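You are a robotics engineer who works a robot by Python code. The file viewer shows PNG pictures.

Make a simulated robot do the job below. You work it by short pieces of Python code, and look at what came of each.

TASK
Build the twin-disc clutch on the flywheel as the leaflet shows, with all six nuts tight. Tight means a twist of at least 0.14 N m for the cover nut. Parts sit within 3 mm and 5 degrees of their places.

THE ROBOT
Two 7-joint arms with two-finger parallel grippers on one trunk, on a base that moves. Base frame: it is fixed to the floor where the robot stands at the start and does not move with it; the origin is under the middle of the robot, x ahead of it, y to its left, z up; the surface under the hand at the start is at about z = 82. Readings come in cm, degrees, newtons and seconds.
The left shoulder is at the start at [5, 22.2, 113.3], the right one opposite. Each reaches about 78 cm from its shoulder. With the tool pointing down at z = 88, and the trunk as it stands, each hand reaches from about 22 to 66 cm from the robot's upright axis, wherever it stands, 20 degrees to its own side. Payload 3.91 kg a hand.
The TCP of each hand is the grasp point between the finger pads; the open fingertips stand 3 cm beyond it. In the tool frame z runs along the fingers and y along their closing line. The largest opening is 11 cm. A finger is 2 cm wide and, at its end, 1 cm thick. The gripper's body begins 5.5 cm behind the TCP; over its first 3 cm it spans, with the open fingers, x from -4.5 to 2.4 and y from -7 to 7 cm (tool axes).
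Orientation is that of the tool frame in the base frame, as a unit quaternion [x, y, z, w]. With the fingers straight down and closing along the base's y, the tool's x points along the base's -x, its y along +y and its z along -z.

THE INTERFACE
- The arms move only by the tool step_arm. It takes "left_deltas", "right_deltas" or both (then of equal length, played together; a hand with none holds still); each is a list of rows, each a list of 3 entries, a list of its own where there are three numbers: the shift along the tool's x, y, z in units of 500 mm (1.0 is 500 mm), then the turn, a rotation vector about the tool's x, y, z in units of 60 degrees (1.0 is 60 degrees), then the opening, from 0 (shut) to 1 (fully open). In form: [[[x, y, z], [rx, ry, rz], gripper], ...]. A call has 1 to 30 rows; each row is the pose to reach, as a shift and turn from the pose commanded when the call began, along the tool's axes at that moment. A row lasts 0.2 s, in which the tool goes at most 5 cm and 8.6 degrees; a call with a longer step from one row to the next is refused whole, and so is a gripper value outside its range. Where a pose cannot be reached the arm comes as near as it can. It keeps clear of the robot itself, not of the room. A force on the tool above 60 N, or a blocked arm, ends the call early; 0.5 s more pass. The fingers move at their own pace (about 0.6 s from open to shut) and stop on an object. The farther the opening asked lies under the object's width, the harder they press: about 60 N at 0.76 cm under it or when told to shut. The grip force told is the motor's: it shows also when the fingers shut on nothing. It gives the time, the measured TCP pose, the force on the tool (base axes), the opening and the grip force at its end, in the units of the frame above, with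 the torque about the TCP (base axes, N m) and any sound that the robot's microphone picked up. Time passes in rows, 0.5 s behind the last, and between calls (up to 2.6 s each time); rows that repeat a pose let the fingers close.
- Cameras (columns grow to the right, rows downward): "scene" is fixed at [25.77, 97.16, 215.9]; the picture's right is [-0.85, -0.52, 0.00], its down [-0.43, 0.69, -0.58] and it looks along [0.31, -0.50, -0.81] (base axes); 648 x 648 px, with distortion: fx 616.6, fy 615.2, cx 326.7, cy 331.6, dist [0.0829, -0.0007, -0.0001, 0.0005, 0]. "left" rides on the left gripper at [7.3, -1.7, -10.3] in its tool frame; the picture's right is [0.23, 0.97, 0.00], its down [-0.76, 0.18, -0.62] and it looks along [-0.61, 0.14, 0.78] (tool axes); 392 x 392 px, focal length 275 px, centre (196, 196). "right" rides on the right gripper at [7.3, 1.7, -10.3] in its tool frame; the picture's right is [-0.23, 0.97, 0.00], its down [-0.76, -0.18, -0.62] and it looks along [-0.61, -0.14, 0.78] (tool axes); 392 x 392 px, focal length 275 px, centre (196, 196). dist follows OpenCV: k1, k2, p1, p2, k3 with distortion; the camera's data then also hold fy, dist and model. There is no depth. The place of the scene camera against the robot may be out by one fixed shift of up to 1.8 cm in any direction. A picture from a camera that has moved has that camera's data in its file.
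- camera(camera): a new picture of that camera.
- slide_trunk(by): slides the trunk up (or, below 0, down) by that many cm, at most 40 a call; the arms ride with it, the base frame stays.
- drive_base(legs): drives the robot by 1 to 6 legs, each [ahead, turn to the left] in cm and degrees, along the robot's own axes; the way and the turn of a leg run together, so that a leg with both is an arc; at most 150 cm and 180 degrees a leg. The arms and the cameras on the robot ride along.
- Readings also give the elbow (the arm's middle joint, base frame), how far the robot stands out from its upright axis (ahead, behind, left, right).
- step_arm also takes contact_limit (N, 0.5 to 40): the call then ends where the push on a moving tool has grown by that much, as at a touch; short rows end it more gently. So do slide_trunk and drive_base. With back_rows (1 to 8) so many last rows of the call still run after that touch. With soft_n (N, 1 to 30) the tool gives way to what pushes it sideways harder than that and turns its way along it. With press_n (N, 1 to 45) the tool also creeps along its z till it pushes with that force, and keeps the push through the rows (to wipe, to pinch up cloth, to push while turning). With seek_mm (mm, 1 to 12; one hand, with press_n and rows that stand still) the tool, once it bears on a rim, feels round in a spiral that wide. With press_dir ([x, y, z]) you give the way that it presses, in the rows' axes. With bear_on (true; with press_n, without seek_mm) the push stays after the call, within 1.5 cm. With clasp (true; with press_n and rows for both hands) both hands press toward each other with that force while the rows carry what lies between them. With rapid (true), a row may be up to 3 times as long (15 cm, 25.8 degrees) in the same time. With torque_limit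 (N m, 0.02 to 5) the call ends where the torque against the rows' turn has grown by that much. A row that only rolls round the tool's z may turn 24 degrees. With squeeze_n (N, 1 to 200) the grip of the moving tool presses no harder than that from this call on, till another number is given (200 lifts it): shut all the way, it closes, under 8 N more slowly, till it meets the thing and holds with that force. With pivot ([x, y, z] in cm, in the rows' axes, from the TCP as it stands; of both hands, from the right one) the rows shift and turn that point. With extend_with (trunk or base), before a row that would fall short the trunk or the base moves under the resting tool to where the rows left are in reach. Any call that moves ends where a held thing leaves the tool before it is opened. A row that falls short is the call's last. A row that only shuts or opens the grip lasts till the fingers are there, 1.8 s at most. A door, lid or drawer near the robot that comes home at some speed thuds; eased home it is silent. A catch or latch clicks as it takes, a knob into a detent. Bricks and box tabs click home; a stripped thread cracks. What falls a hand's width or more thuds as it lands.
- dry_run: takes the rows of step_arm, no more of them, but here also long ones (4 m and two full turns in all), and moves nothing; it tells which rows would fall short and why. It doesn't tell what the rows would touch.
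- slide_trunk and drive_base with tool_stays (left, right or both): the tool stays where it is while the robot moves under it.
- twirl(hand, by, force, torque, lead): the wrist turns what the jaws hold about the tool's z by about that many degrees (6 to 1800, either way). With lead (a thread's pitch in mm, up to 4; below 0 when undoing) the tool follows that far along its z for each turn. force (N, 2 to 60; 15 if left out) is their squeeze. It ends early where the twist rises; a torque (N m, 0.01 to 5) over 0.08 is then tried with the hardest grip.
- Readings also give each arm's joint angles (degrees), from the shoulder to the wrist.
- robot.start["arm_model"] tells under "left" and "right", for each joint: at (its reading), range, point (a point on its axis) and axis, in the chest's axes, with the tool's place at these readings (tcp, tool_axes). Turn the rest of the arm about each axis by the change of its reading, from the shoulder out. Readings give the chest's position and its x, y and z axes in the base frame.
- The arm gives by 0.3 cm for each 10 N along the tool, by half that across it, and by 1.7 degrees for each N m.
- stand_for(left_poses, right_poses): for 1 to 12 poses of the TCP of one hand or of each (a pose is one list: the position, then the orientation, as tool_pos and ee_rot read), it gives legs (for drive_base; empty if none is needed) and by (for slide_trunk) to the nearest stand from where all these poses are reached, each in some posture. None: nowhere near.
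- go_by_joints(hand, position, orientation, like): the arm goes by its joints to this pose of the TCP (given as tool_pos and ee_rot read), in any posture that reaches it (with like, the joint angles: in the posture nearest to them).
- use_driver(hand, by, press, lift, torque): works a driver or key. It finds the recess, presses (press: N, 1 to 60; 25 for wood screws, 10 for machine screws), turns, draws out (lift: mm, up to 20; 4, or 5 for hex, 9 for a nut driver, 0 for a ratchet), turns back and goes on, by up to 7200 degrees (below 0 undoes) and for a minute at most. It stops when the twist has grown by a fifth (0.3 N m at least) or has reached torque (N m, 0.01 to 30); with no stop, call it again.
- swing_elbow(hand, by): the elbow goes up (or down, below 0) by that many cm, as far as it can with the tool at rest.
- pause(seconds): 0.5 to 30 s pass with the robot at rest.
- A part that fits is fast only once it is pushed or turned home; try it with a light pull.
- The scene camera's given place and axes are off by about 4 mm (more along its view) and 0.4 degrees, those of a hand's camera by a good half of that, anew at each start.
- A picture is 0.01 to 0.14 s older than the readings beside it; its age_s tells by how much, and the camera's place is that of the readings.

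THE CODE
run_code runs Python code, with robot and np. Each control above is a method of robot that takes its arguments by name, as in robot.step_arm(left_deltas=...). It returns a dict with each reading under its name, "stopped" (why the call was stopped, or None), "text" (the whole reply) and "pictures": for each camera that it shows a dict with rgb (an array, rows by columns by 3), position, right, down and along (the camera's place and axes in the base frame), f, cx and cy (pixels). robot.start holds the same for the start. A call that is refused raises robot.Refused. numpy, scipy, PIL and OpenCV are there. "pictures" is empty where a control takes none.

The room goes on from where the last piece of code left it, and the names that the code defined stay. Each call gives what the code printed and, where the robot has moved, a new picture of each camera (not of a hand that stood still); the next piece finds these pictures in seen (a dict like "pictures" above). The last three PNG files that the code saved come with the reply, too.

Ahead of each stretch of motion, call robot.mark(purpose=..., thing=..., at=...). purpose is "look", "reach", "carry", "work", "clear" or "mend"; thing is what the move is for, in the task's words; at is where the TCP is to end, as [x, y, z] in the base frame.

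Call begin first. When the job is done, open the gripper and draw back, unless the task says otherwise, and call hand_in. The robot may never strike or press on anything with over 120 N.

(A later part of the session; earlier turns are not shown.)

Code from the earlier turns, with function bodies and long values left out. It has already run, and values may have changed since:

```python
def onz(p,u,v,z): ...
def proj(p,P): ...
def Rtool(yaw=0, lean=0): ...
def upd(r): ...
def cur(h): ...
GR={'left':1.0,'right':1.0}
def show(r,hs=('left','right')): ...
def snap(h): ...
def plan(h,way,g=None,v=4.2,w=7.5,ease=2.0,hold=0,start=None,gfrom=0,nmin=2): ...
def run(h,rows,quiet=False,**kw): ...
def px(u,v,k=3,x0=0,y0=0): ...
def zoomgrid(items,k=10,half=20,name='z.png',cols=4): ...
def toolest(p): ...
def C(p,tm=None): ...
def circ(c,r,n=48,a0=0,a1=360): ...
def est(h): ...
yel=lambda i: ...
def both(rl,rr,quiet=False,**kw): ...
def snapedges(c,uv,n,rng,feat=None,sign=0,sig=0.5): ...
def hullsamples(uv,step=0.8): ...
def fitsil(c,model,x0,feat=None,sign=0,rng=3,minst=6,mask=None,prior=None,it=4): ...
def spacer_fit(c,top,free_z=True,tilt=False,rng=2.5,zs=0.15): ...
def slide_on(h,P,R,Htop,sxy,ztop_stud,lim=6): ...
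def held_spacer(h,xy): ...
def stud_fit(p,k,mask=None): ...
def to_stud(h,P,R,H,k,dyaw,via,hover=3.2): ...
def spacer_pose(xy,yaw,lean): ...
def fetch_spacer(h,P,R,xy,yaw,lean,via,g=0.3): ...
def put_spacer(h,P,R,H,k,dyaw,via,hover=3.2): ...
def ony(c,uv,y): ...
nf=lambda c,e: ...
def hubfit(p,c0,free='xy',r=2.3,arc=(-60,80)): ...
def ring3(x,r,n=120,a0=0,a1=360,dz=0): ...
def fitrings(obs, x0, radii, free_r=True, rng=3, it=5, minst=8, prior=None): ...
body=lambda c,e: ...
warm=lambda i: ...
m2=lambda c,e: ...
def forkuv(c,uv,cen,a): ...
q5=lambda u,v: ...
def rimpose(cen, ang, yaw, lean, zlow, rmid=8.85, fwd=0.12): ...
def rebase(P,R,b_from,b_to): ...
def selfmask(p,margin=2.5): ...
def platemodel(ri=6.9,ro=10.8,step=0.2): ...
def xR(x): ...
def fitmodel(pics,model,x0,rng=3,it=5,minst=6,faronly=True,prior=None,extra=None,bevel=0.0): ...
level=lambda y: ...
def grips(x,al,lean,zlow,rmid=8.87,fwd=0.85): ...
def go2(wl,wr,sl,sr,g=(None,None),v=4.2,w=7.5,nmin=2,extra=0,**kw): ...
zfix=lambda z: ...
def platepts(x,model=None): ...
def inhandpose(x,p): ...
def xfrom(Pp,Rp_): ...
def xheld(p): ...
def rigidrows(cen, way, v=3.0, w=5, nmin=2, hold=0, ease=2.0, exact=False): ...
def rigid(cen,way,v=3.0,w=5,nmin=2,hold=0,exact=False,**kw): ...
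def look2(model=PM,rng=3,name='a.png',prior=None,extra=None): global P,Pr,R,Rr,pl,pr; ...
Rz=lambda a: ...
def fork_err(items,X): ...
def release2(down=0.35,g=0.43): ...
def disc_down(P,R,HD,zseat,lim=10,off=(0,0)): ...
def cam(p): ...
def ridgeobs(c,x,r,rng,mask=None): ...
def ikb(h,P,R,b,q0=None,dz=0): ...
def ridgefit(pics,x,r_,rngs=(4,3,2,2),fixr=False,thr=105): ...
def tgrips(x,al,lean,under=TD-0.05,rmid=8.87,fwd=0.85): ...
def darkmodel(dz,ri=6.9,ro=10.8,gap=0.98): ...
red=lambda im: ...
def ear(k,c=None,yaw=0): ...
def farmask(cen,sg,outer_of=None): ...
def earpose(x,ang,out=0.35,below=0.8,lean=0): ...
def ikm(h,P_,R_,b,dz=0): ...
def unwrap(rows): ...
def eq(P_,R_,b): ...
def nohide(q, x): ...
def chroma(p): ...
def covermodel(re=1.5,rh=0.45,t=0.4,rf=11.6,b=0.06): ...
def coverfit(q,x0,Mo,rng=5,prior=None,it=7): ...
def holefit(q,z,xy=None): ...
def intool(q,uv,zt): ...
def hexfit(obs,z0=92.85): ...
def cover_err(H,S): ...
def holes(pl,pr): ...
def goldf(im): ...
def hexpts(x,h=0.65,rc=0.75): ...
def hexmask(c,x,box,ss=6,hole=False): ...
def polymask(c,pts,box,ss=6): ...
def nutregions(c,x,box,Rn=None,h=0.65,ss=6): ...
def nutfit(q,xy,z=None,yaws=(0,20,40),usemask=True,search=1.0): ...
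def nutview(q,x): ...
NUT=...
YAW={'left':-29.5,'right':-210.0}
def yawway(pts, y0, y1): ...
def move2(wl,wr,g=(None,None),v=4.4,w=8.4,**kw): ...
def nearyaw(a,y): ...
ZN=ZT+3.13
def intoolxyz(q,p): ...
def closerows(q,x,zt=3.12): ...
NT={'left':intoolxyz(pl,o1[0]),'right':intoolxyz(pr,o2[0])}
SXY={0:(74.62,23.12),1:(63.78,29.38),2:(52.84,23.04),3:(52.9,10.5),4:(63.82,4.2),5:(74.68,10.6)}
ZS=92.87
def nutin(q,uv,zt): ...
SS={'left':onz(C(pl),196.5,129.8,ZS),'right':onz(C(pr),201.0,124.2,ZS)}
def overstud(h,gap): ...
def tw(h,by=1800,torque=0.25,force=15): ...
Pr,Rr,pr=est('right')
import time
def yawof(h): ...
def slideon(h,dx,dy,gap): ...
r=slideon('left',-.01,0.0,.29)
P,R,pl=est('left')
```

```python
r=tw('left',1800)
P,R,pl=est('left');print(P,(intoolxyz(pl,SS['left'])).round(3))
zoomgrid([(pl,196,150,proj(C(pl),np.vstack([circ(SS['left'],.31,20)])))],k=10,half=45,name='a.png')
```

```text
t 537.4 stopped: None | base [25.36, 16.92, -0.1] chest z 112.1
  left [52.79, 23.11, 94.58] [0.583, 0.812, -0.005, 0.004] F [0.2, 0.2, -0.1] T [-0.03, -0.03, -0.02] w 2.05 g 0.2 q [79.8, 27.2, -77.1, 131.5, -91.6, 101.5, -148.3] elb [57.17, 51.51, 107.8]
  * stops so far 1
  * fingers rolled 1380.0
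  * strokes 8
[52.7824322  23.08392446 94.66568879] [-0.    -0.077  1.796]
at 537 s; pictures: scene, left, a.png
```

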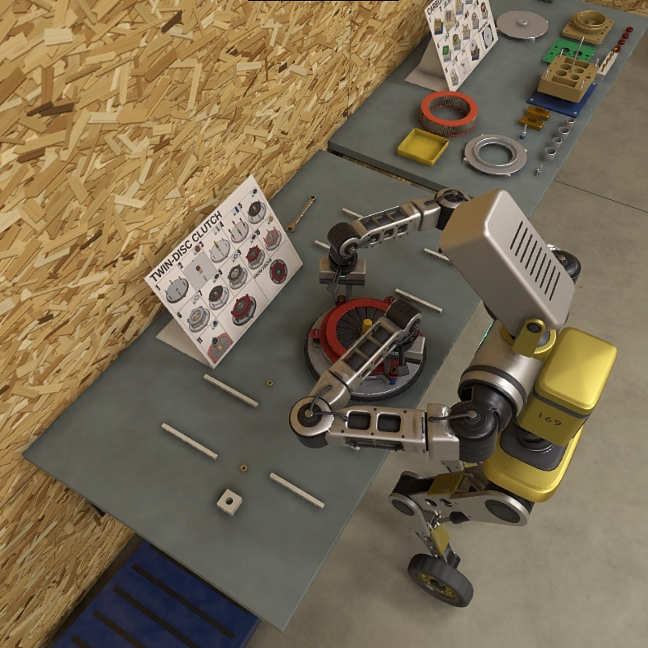

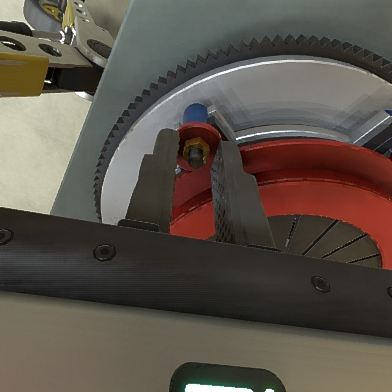

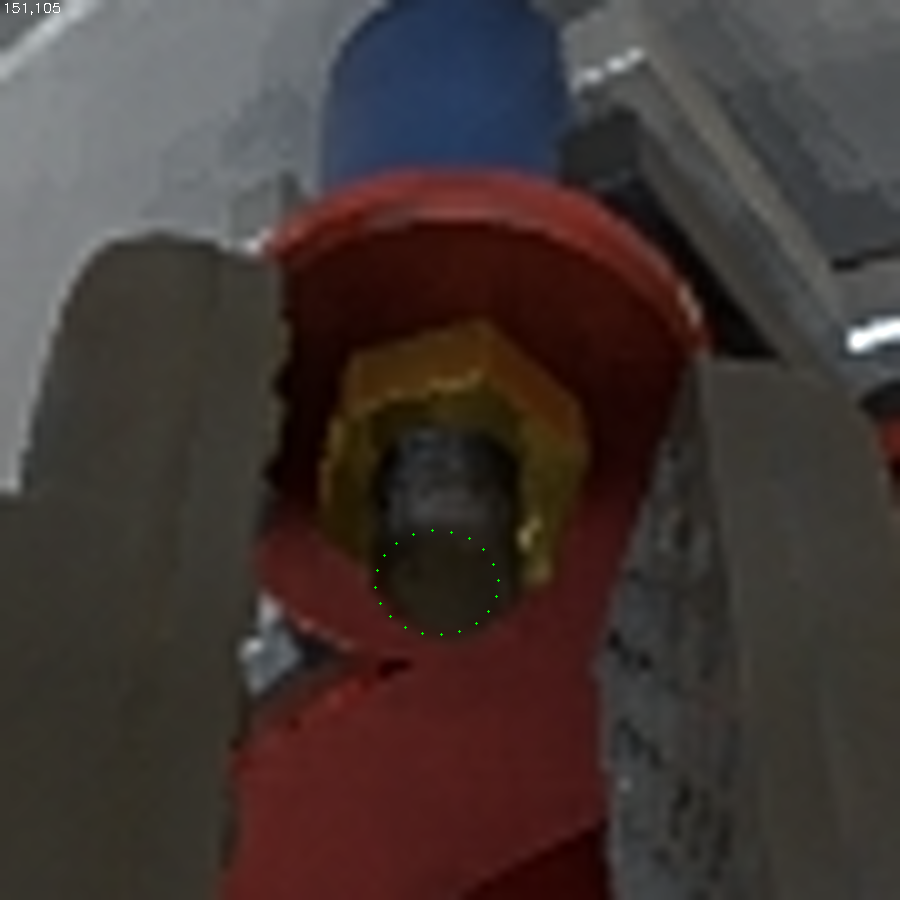

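```python
r=tw('left',720)
P,R,pl=est('left');print(P,(intoolxyz(pl,SS['left'])).round(3))
zoomgrid([(pl,196,150,proj(C(pl),np.vstack([circ(SS['left'],.31,20)])))],k=10,half=45,name='a.png')
```

```text
t 585.3 stopped: the twist at the wrist rose to the torque asked for | base [25.36, 16.92, -0.1] chest z 112.1
  left [52.68, 23.07, 94.58] [-0.61, 0.793, -0.005, -0.005] F [0.9, 0.1, 0.8] T [0.01, 0.02, 0.01] w 2.12 g 0.1 q [76.7, 26.7, -74.4, 131.5, -92.8, 104.1, -2.1] elb [57.08, 50.77, 106.18]
  * stops so far 1
  * fingers rolled 389.0
  * strokes 6
[52.84193543 23.12924725 94.59893872] [0.098 0.11  1.73 ]
at 585 s; pictures: scene, left, a.png
```

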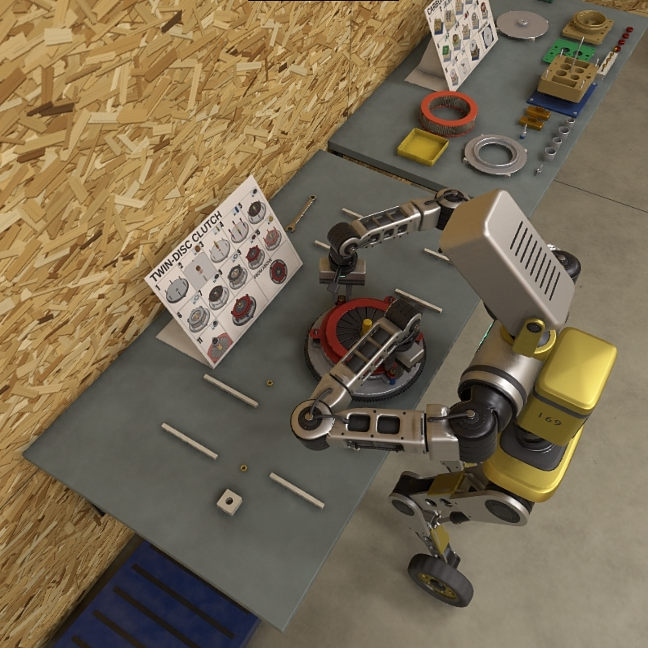

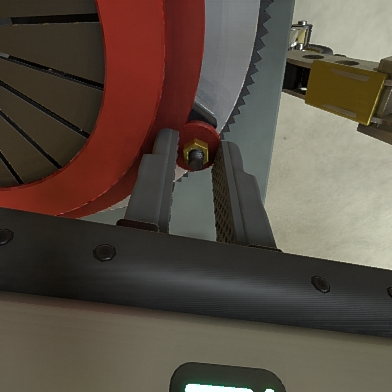

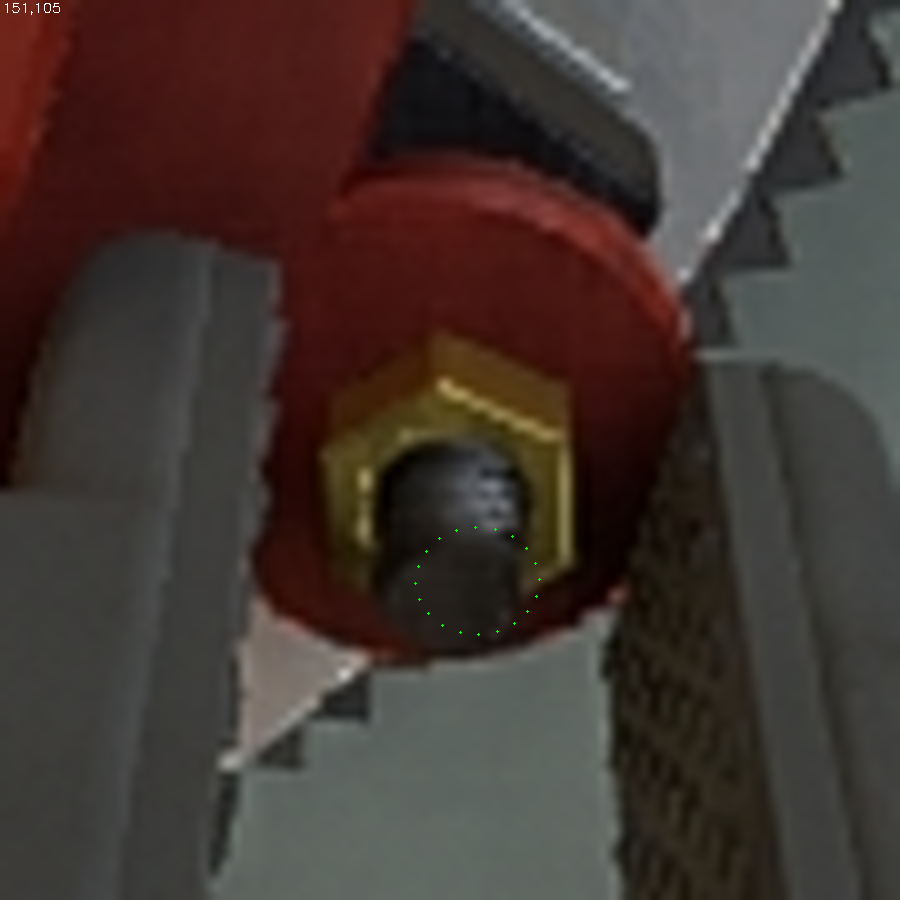

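```python
robot.mark(purpose='reach',thing='cover nuts',at=[62.9,-44.5,85.1])
P,R,pl=est('left');Pr,Rr,pr=est('right');YAW.update(left=yawof('left'),right=yawof('right'));print(YAW)
def upfirst(P_,R_,pts,y0,y1,dz=2.2):
    return [(P_+[0,0,dz],R_)]+yawway([P_+[0,0,dz]]+pts,y0,y1)
wl=upfirst(P,R,[[55.5,24.5,98.6],[72,33,98.4],[78.8,36.4,92.5],[*NUT['s3'][:2],88]],YAW['left'],86)
wr=upfirst(Pr,Rr,[[74,7,98.6],[68,-18,98],[63.4,-41.5,92.5],[*NUT['r1'][:2],88]],YAW['right'],-48)
def move2(wl,wr,g=(None,None),v=4.4,w=8.4,gfrom=0,**kw):
    sl,sr=est('left')[:2],est('right')[:2]
    n=max(len(plan('left',wl,g[0],v,w,ease=1.5,start=sl)),len(plan('right',wr,g[1],v,w,ease=1.5,start=sr)))
    a=unwrap(plan('left',wl,g[0],v,w,ease=1.5,start=sl,nmin=n,gfrom=gfrom));b=unwrap(plan('right',wr,g[1],v,w,ease=1.5,start=sr,nmin=n,gfrom=gfrom));print('rows',len(a),len(b))
    r=both(a,b,**kw)
    if r is None: raise RuntimeError('not in reach')
    return r
r=move2(wl,wr,g=(.26,.26),gfrom=.35);YAW.update(left=86,right=-48)
P,R,pl=est('left');Pr,Rr,pr=est('right');pbear2=pr
ol=nutfit(pl,NUT['s3']);orr=nutfit(pr,NUT['r1']);print(ol,orr,P,Pr)
zoomgrid([nutview(pl,ol[0]),nutview(pr,orr[0])],k=10,half=22,name='a.png')
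```

```text
{'left': np.float64(75.13644988455789), 'right': np.float64(-61.33790358948127)}
rows 16 16
t 589.1 stopped: None | base [25.36, 16.92, -0.1] chest z 112.29
  left [79.55, 36.79, 87.93] [-0.681, 0.733, 0.002, -0.001] F [-0.3, 0.5, -0.2] T [0.0, -0.01, 0.02] w 2.9 g 0.1 q [80.3, 32.0, -83.6, 71.6, -98.0, 88.8, -55.1] elb [56.18, 53.35, 107.89]
  right [62.61, -44.56, 88.21] [0.407, 0.913, 0.002, -0.001] F [-0.8, 0.3, 1.1] T [0.02, -0.02, 0.04] w 2.87 g 0.0 q [71.8, 82.7, -78.9, 65.8, -89.0, 82.8, -149.1] elb [35.79, -34.41, 110.8]
  * left joints allow a turn about the tool's z of [110.0, -230.0]
  * right joints allow a turn about the tool's z of [320.0, -20.0]
  * stops so far 1
(array([79.667, 37.037, 81.98 , 23.676]), 17.0, 13.3) (array([ 62.846, -44.591,  81.98 ,   9.707]), 16.9, 13.8) [79.60825971 36.86520718 87.97122028] [ 62.69847281 -44.57909937  88.15171681]
at 589 s; pictures: scene, right, left, a.png
```

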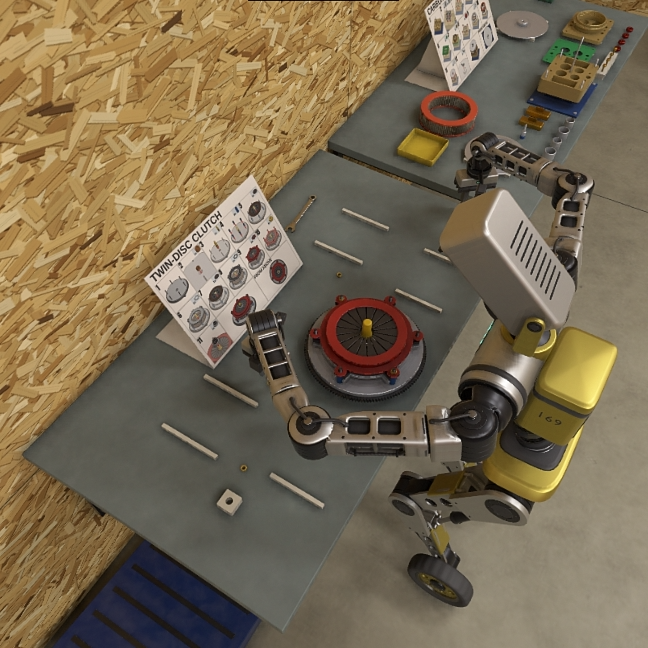

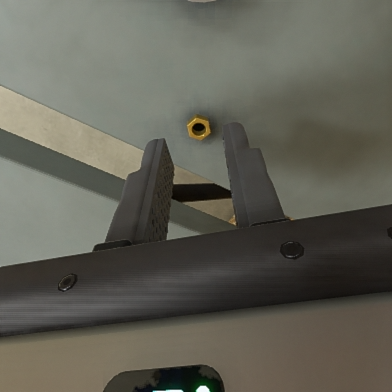

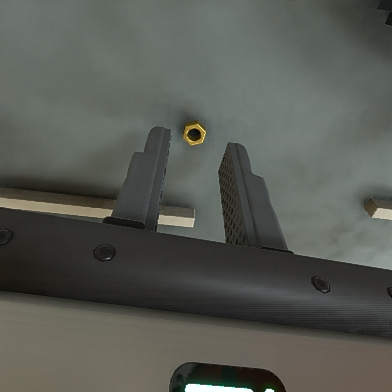

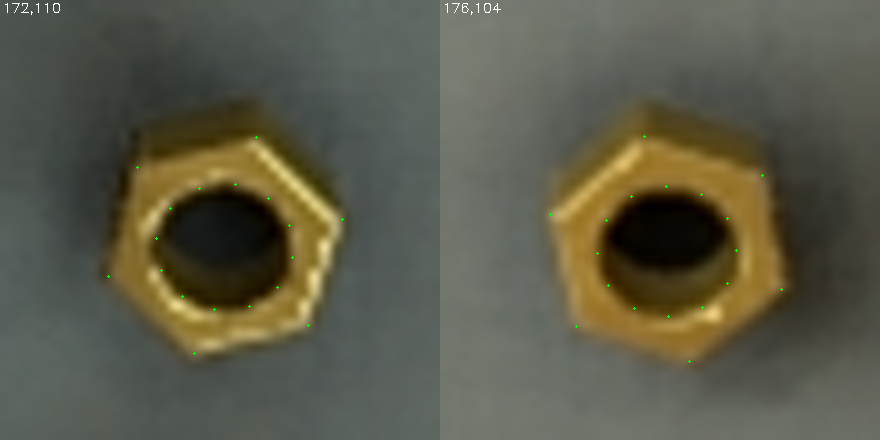

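```python
def picknuts(ol,orr):
    global P,R,pl,Pr,Rr,pr
    YAW['left']=nearyaw(ol[0][3],YAW['left']);YAW['right']=nearyaw(orr[0][3],YAW['right'])
    r=go2([(np.r_[ol[0][:2],ZN+.03],Rtool(YAW['left']))],[(np.r_[orr[0][:2],ZN+.03],Rtool(YAW['right']))],(P,R),(Pr,Rr),v=1.3,nmin=3,contact_limit=4,quiet=True);assert r['stopped'] is None,r['stopped']
    P,R,pl=est('left');Pr,Rr,pr=est('right')
    o1=nutfit(pl,ol[0],yaws=(ol[0][3],));o2=nutfit(pr,orr[0],yaws=(orr[0][3],));d1,d2=intoolxyz(pl,o1[0]),intoolxyz(pr,o2[0]);print(d1.round(3),d2.round(3))
    assert max(abs(d1[:2]).max(),abs(d2[:2]).max())<.4
    r=both(closerows(pl,o1[0]),closerows(pr,o2[0]),squeeze_n=20)
    P,R,pl=est('left');Pr,Rr,pr=est('right')
    o1=nutfit(pl,o1[0],yaws=(o1[0][3],));o2=nutfit(pr,o2[0],yaws=(o2[0][3],));NT.update(left=intoolxyz(pl,o1[0]),right=intoolxyz(pr,o2[0]));print(NT)
    zoomgrid([nutview(pl,o1[0]),nutview(pr,o2[0])],k=8,half=35,name='a.png')
picknuts(ol,orr)
```

```text
[-0.021  0.01   3.332] [ 0.092 -0.036  3.042]
t 592.8 stopped: None | base [25.36, 16.92, -0.1] chest z 112.29
  left [79.71, 36.93, 85.07] [-0.669, 0.743, 0.0, 0.001] F [-0.3, 0.2, 2.7] T [0.01, 0.0, -0.02] w 1.2 g 19.2 q [77.6, 31.6, -84.7, 70.3, -99.6, 85.3, -57.4] elb [56.01, 53.22, 106.94]
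  right [62.92, -44.61, 85.11] [0.424, 0.906, -0.004, 0.0] F [0.1, -0.7, -0.5] T [0.0, -0.01, 0.0] w 1.22 g 20.3 q [68.3, 80.8, -80.4, 64.0, -88.3, 77.9, -147.1] elb [36.95, -34.65, 110.01]
  * left joints allow a turn about the tool's z of [110.0, -230.0]
  * right joints allow a turn about the tool's z of [310.0, -20.0]
  * stops so far 1
{'left': array([0.01617965, 0.02465892, 3.06025066]), 'right': array([ 0.04417051, -0.01256276,  3.09478228])}
at 593 s; pictures: scene, right, left, a.png
```

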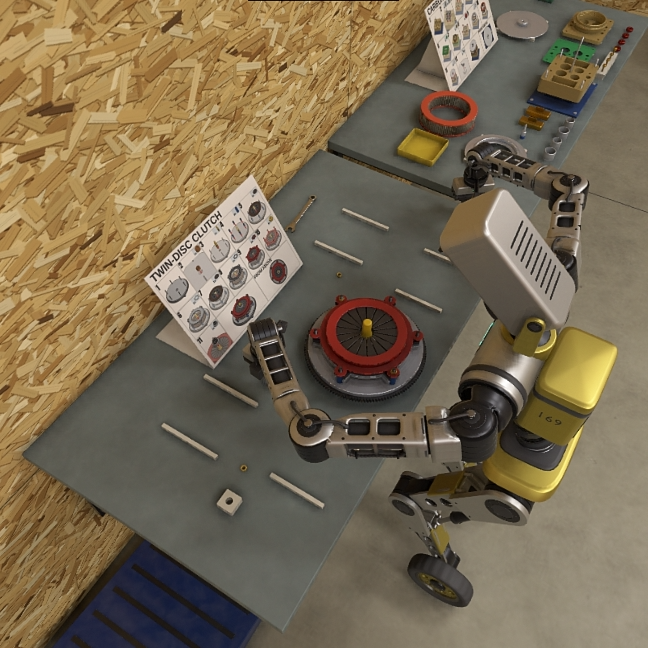

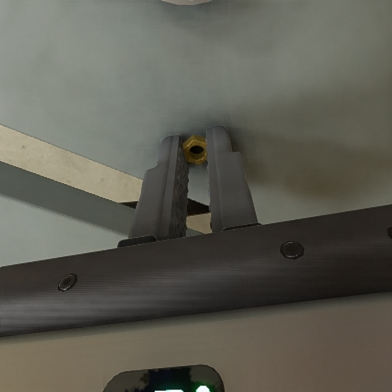

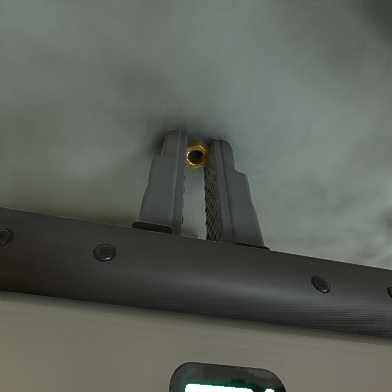

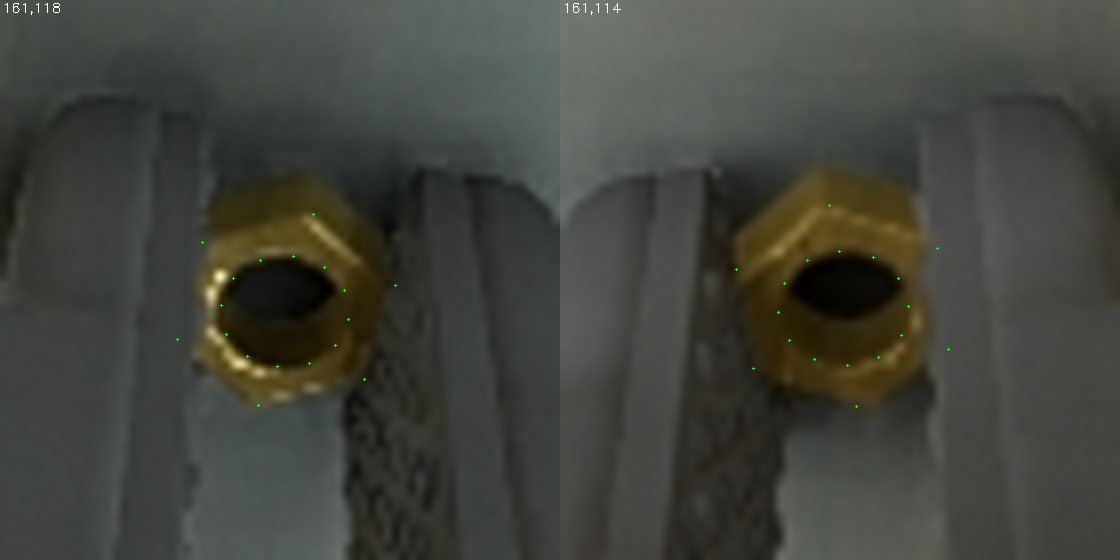

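```python
robot.mark(purpose='carry',thing='cover nuts',at=[52.9,10.5,96.0])
zh=ZS+3.1+2.6
wl=upfirst(P,R,[[79.2,35.5,93.5],[77,29.5,98.6],[*SXY[0],zh]],YAW['left'],145,dz=2.5)
wr=upfirst(Pr,Rr,[[62.3,-41,92.5],[57,-15,98.5],[53.6,5,99],[*SXY[3],zh]],YAW['right'],-45,dz=2.5)
r=move2(wl,wr);YAW.update(left=145,right=-45)
P,R,pl=est('left');Pr,Rr,pr=est('right');KS={'left':0,'right':3}
def studzoom():
    it=[(q,198,138,proj(C(q),np.vstack([circ(np.r_[SXY[KS[q['h']]],ZS],.31,20),circ(np.r_[SXY[KS[q['h']]],91.3],.53,20)]))) for q in(pl,pr)]
    zoomgrid(it,k=12,half=32,name='a.png')
studzoom()
```

```text
rows 16 16
t 596.5 stopped: None | base [25.36, 16.92, -0.1] chest z 112.33
  left [74.6, 23.15, 98.55] [0.954, -0.3, 0.0, 0.0] F [0.5, -0.1, -0.3] T [-0.03, 0.0, 0.02] w 1.2 g 19.4 q [89.7, 18.6, -79.7, 79.6, -92.1, 99.9, 25.7] elb [58.68, 47.1, 112.53]
  right [52.83, 10.6, 98.58] [0.385, 0.923, -0.001, 0.0] F [-0.1, -0.8, -0.8] T [0.04, 0.02, 0.01] w 1.22 g 20.4 q [91.9, 28.8, -79.7, 131.0, -81.4, 97.4, -31.8] elb [57.21, -17.53, 113.17]
  * left joints allow a turn about the tool's z of [190.0, -150.0]
  * right joints allow a turn about the tool's z of [210.0, -140.0]
  * stops so far 1
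at 596 s; pictures: scene, right, left, a.png
```

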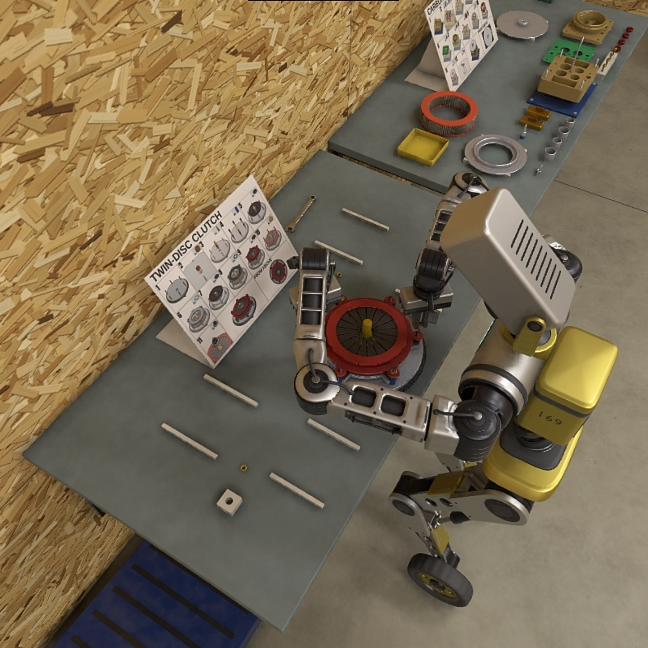

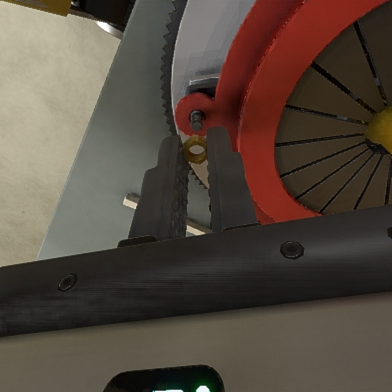

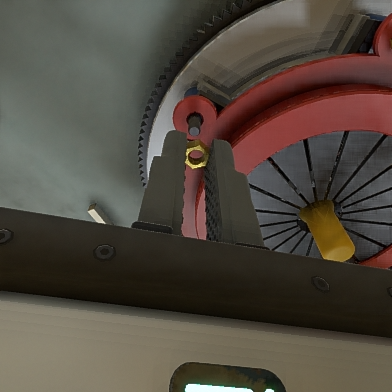

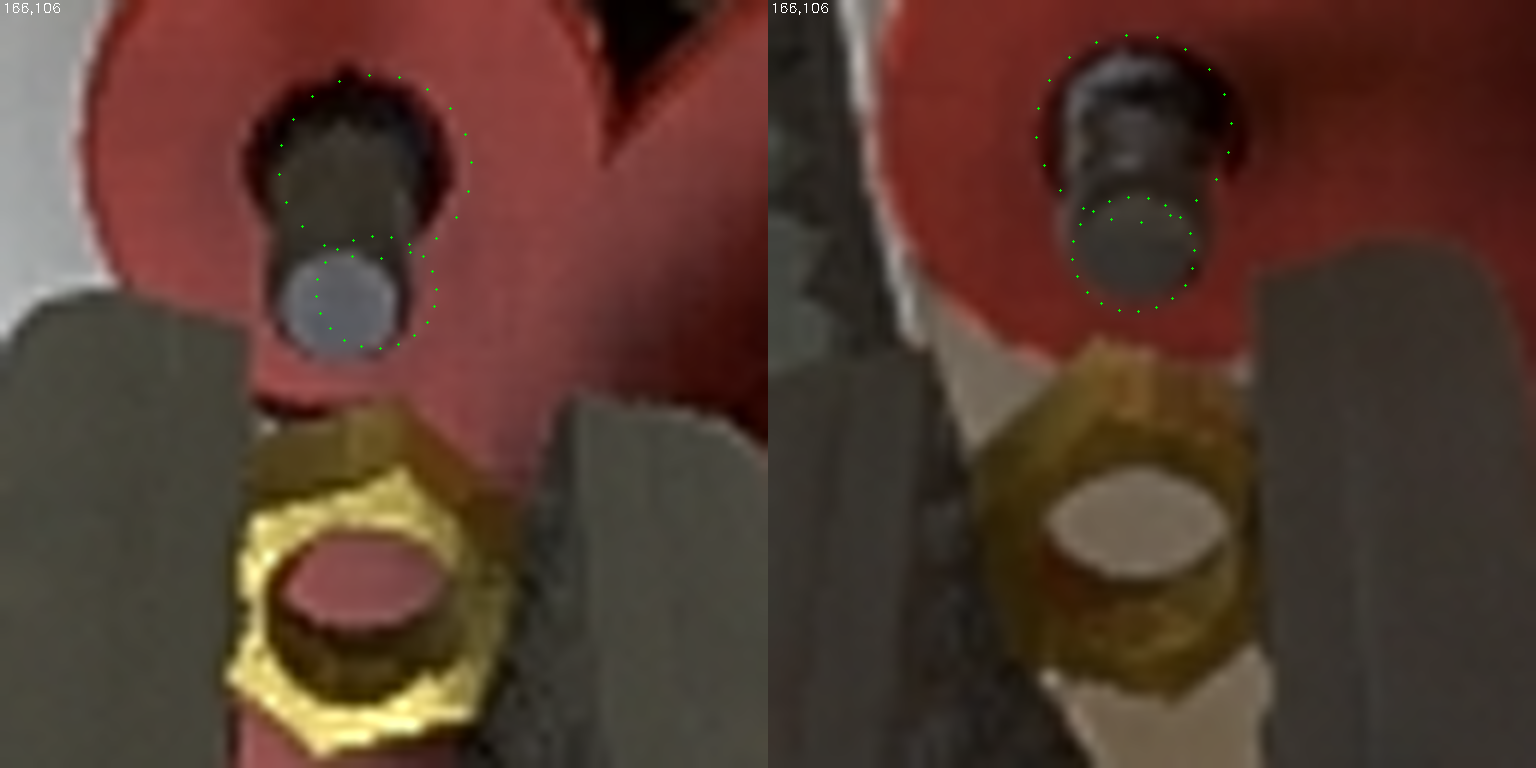

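```python
def tostuds(su,nu):
    global P,R,pl,Pr,Rr,pr
    for q in(pl,pr):
        h=q['h'];NT[h]=nutin(q,px(*nu[h],12,166,106),NT[h][2]);SS[h]=onz(C(q),*px(*su[h],12,166,106),ZS)
    print(NT,SS)
    gl,gr=overstud('left',.22),overstud('right',.22)
    r=go2([(gl[0]+[0,0,1],gl[1]),gl],[(gr[0]+[0,0,1],gr[1]),gr],(P,R),(Pr,Rr),v=1.0,nmin=3,contact_limit=3)
    P,R,pl=est('left');Pr,Rr,pr=est('right')
    for q in(pl,pr): h=q['h'];print(h,(intoolxyz(q,SS[h])-NT[h]).round(3))
    zoomgrid([(q,196,148,proj(C(q),circ(SS[q['h']],.31,20))) for q in(pl,pr)],k=14,half=26,name='a.png')
tostuds({'left':(338,303),'right':(367,245)},{'left':(366,580),'right':(369,522)})
```

```text
{'left': array([-2.73722641e-04,  1.95125496e-02,  3.06025066e+00]), 'right': array([0.05177002, 0.0044673 , 3.09478228])} {'left': array([74.63812048, 23.32281525, 92.87      ]), 'right': array([52.88101297, 10.55012631, 92.87      ])}
t 598.0 stopped: None | base [25.36, 16.92, -0.1] chest z 112.33
  left [74.73, 23.35, 96.23] [0.954, -0.301, -0.001, 0.001] F [0.9, 0.4, -0.6] T [0.02, -0.01, 0.01] w 1.2 g 19.3 q [87.4, 19.3, -80.8, 80.6, -93.7, 97.6, 25.6] elb [58.87, 47.51, 111.1]
  right [52.98, 10.48, 96.3] [0.383, 0.924, 0.001, 0.0] F [-0.2, -0.1, -0.5] T [0.0, 0.0, 0.02] w 1.22 g 20.2 q [89.1, 29.3, -82.5, 131.7, -86.0, 95.8, -32.2] elb [57.32, -17.88, 112.34]
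  * left joints allow a turn about the tool's z of [190.0, -150.0]
  * right joints allow a turn about the tool's z of [200.0, -140.0]
  * stops so far 1
left [-0.011  0.106  0.238]
right [ 0.045 -0.066  0.29 ]
at 598 s; pictures: scene, right, left, a.png
```

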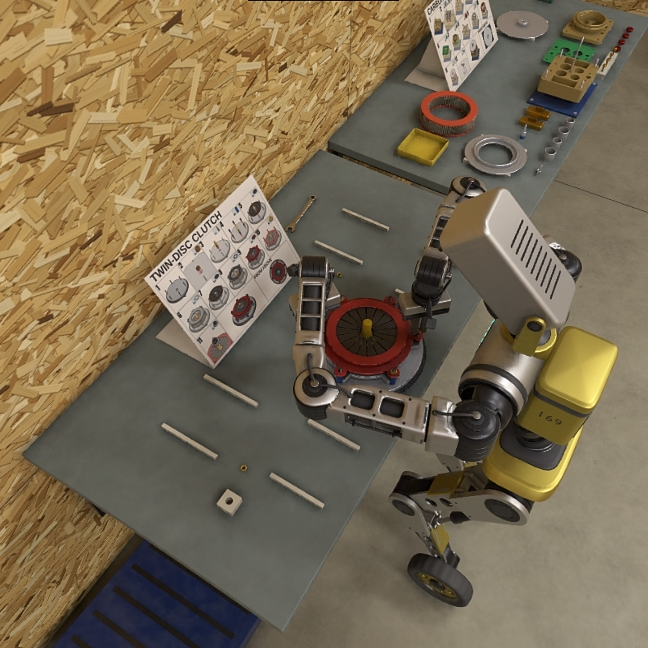

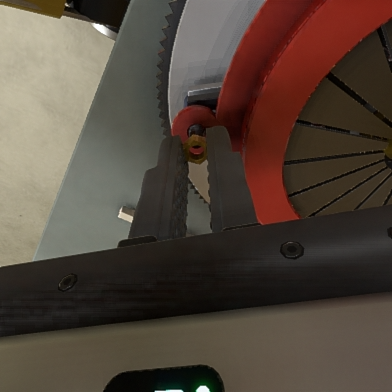

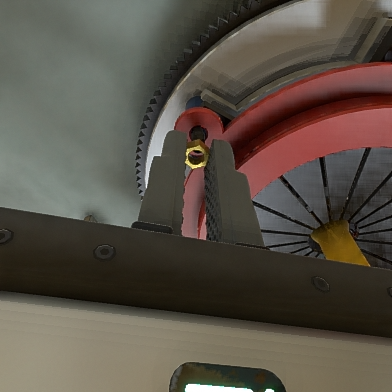

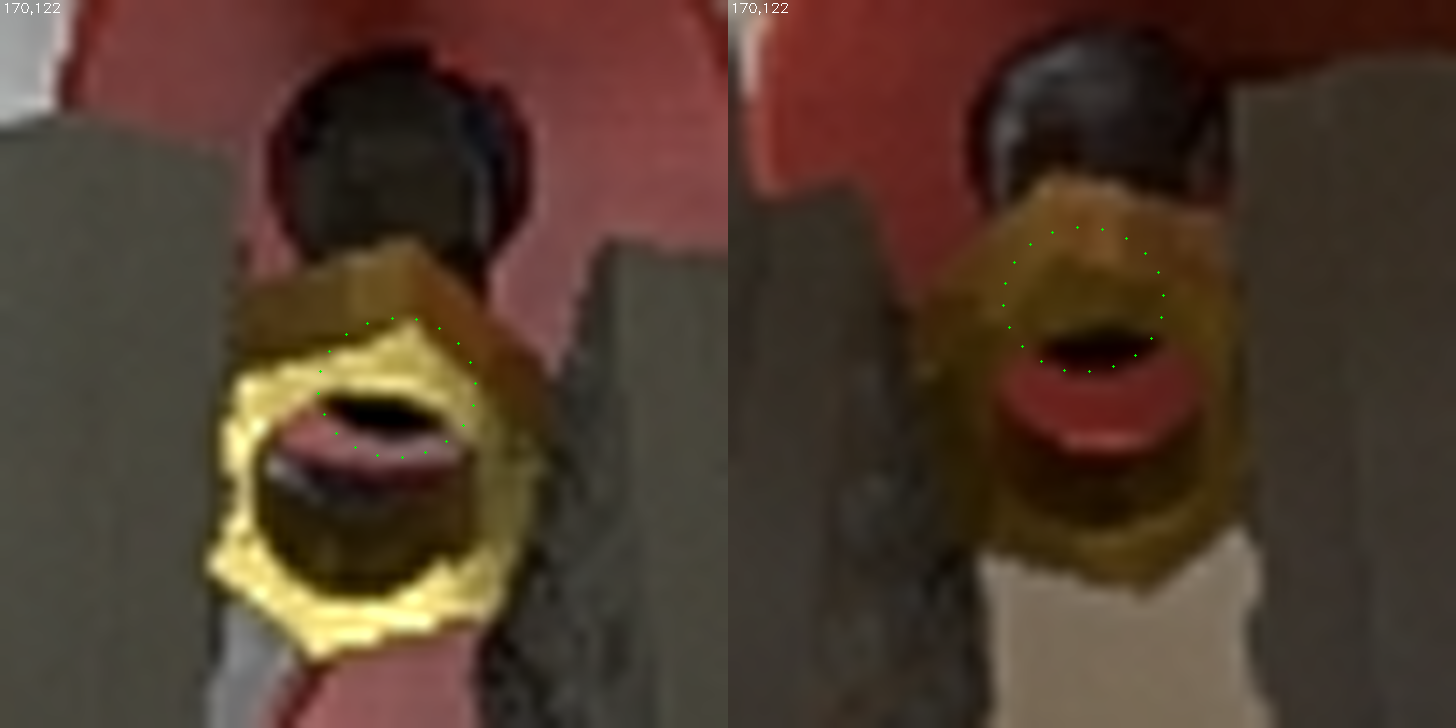

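```python
robot.mark(purpose='work',thing='cover nuts',at=[74.7,23.3,94.5])
def slide2(cl,cr):
    rows=[]
    for dx,dy,dz in(cl,cr):
        zs=np.r_[np.linspace(0,dz,9)[1:],dz+.12,dz+.24,dz+.36];rows.append([[[dx/50,dy/50,z/50],[0,0,0],0.0] for z in zs])
    r=both(*rows,contact_limit=3)
    global P,R,pl,Pr,Rr,pr
    P,R,pl=est('left');Pr,Rr,pr=est('right')
    for q in(pl,pr): h=q['h'];print(h,(intoolxyz(q,SS[h])-NT[h]).round(3))
    zoomgrid([(q,196,150,proj(C(q),circ(SS[q['h']],.31,20))) for q in(pl,pr)],k=14,half=26,name='a.png')
slide2((.05,.06,1.17),(.04,-.03,1.32))
```

```text
t 599.4 stopped: stopped in row 5 (left hand): the force on the tool changed by as much as was asked; the commanded pose now lies on the row's line, as far along as the tool got | base [25.36, 16.92, -0.1] chest z 112.32
  left [74.61, 23.29, 95.83] [0.954, -0.301, -0.001, 0.001] F [-0.2, -1.5, 0.2] T [0.0, 0.0, -0.06] w 1.2 g 19.2 q [87.1, 19.2, -81.0, 80.5, -93.9, 97.3, 25.7] elb [58.97, 47.27, 111.27]
  right [52.92, 10.63, 95.79] [0.383, 0.924, 0.001, 0.0] F [0.9, -0.6, 0.3] T [0.01, 0.02, 0.01] w 1.22 g 20.1 q [88.5, 29.1, -83.1, 131.8, -86.9, 95.5, -32.0] elb [57.25, -17.72, 112.2]
  * left joints allow a turn about the tool's z of [190.0, -150.0]
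  * right joints allow a turn about the tool's z of [200.0, -140.0]
  * stops so far 1
  * stopped in row 5 (left hand) the force on the tool changed by as much as was asked; the commanded pose now lies on the row's line, as far along as the tool got
left [ 0.004 -0.009  0.017]
right [-0.036 -0.051 -0.171]
at 599 s; pictures: scene, right, a.png
```

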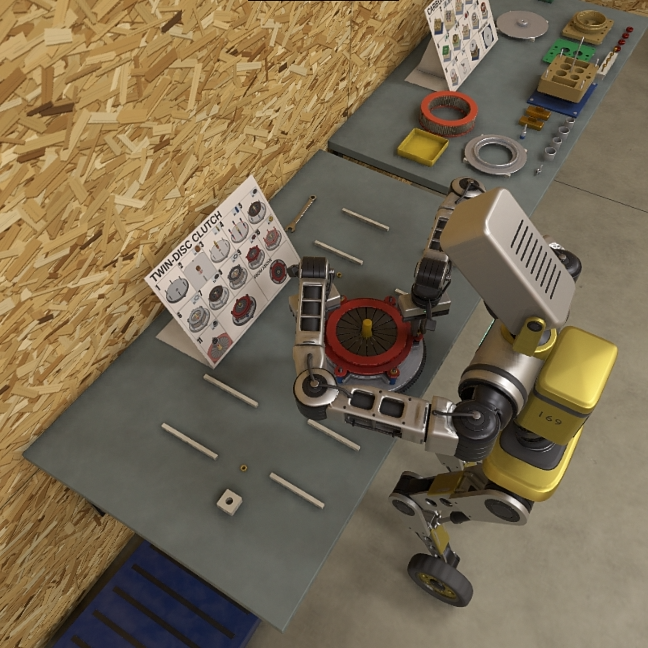

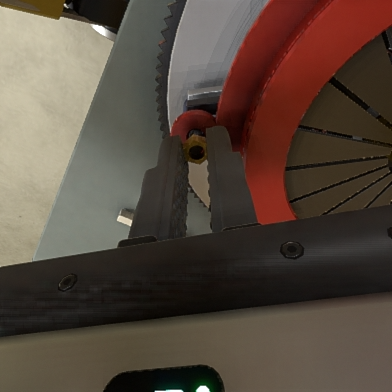

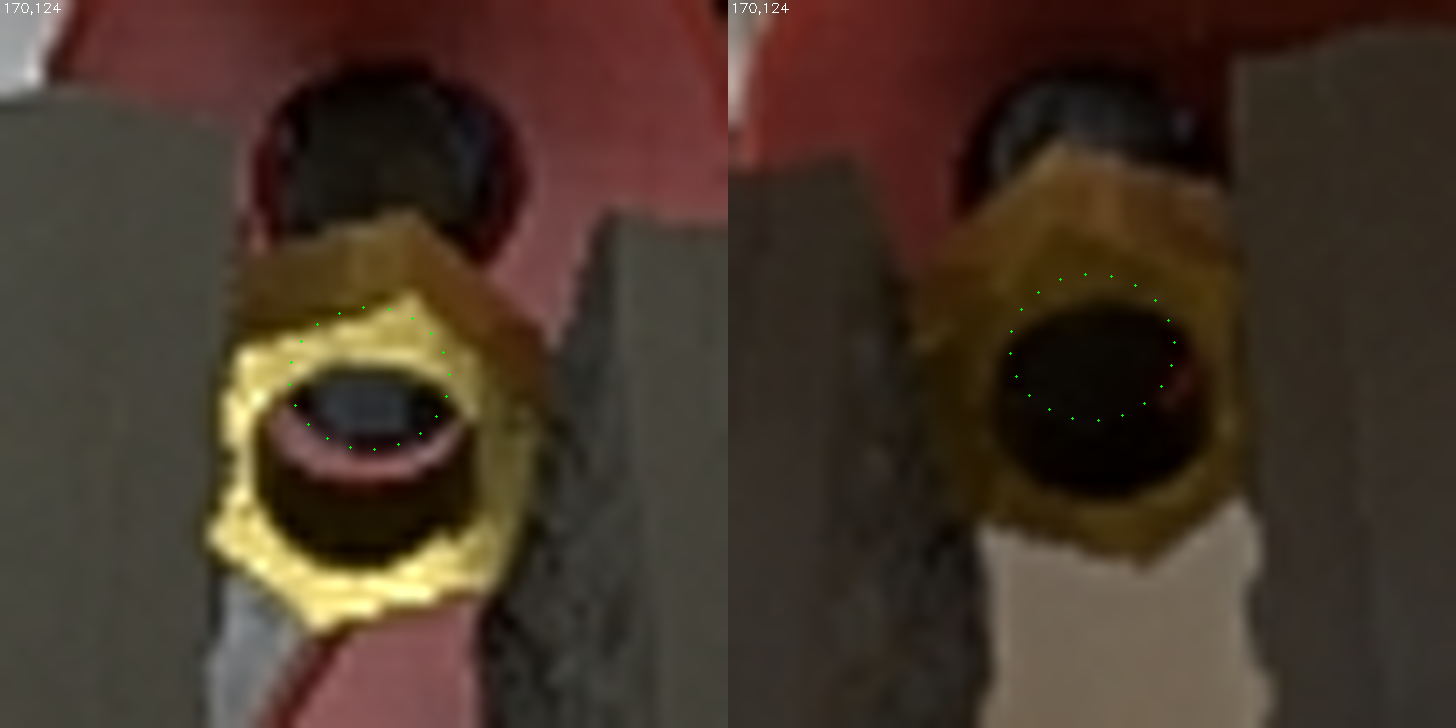

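```python
def bright(q,g=0.55): a=dict(q);a['rgb']=(255*(q['rgb']/255.)**g).astype(np.uint8);return a
ps=[snap('left') for _ in range(4)];pm=dict(pl);pm['rgb']=np.mean([p['rgb'] for p in ps],0).astype(np.uint8)
P_,R_=toolest(pl);nb=P_+R_.apply(NT['left'])
pts=np.vstack([circ(nb,.42,24),circ(nb+[0,0,.65],.42,24),circ(nb,.30,12)])
zoomgrid([(bright(pm),196,150),(bright(pm),196,150,proj(C(pl),pts))],k=20,half=20,name='a.png')
```

```text
at 599 s; pictures: a.png
```

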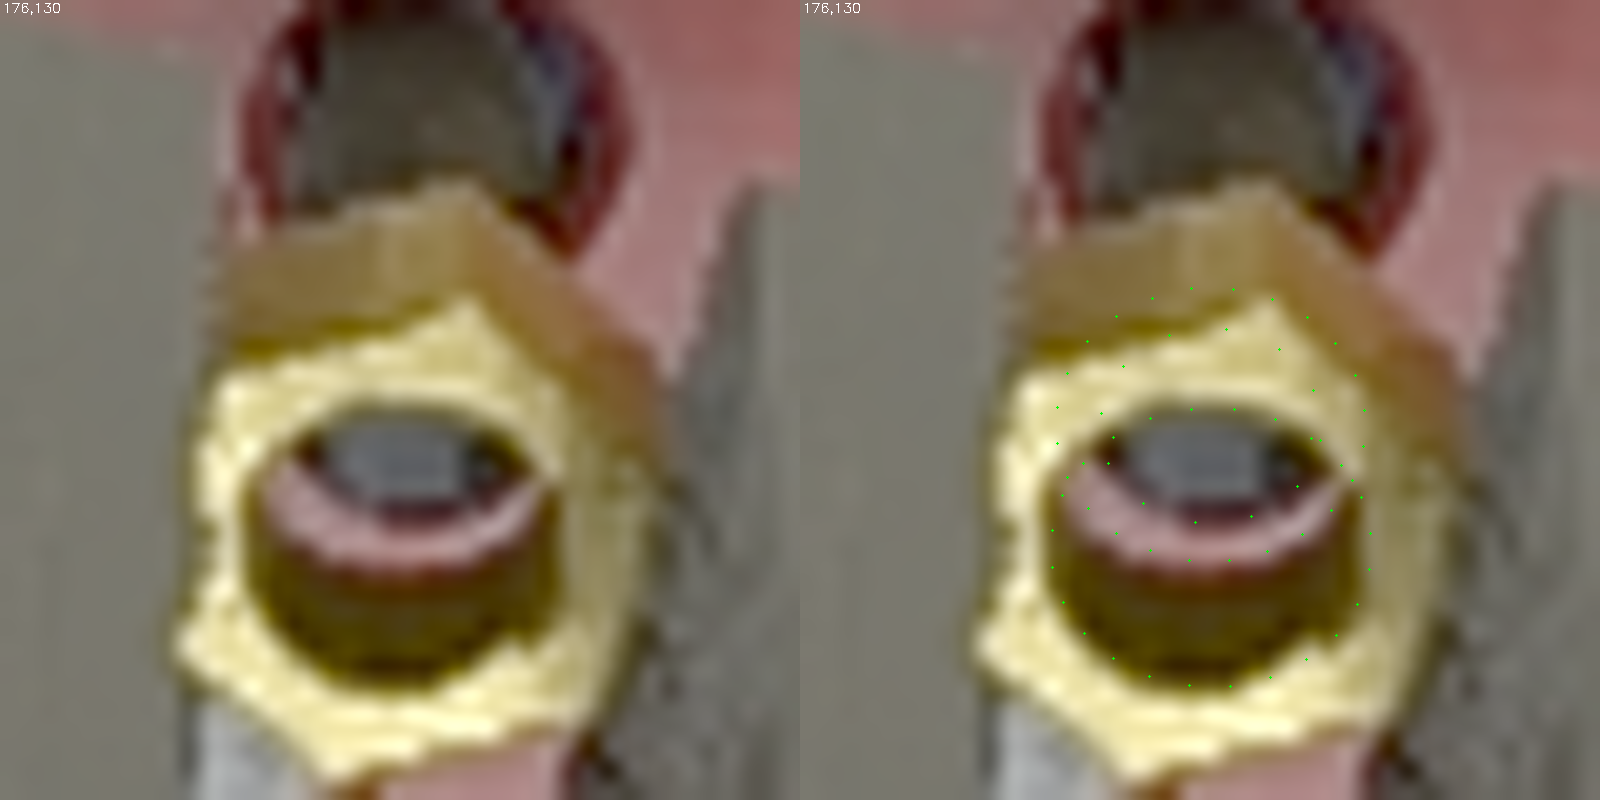

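```python
rl=[[[.06/50,.02/50,z/50],[0,0,0],0.0] for z in(-.03,.05,.17,.3,.45,.6,.75,.9,1.02,1.14,1.26)]
rr_=[[[-.02/50,-.04/50,z/50],[0,0,0],0.0] for z in(.0,.05,.15,.27,.4,.53,.66,.8,.92,1.04,1.16)]
r=both(rl,rr_,contact_limit=4.5)
P,R,pl=est('left');Pr,Rr,pr=est('right')
for q in(pl,pr): h=q['h'];print(h,(intoolxyz(q,SS[h])-NT[h]).round(3))
zoomgrid([(bright(q),196,150,proj(C(q),circ(SS[q['h']],.31,20))) for q in(pl,pr)],k=14,half=26,name='a.png')
```

```text
t 602.3 stopped: stopped in row 11 (left hand): the force on the tool changed by as much as was asked; the commanded pose now lies on the row's line, as far along as the tool got | base [25.36, 16.92, -0.1] chest z 112.31
  left [74.68, 23.27, 94.92] [0.954, -0.301, -0.001, 0.001] F [-0.2, 0.3, 1.0] T [0.03, -0.03, -0.01] w 1.2 g 19.2 q [86.3, 19.1, -81.5, 80.5, -94.6, 96.4, 25.7] elb [58.87, 47.55, 110.48]
  right [52.94, 10.44, 95.02] [0.383, 0.924, 0.001, 0.001] F [0.4, -0.2, -0.2] T [0.06, 0.01, -0.04] w 1.22 g 20.2 q [87.5, 29.4, -84.1, 132.1, -88.6, 94.9, -32.1] elb [57.2, -17.83, 111.25]
  * left joints allow a turn about the tool's z of [190.0, -150.0]
  * right joints allow a turn about the tool's z of [200.0, -140.0]
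  * stops so far 1
  * stopped in row 11 (left hand) the force on the tool changed by as much as was asked; the commanded pose now lies on the row's line, as far along as the tool got
left [-0.004 -0.03  -0.965]
right [ 0.07   0.013 -0.94 ]
at 602 s; pictures: scene, right, left, a.png
```

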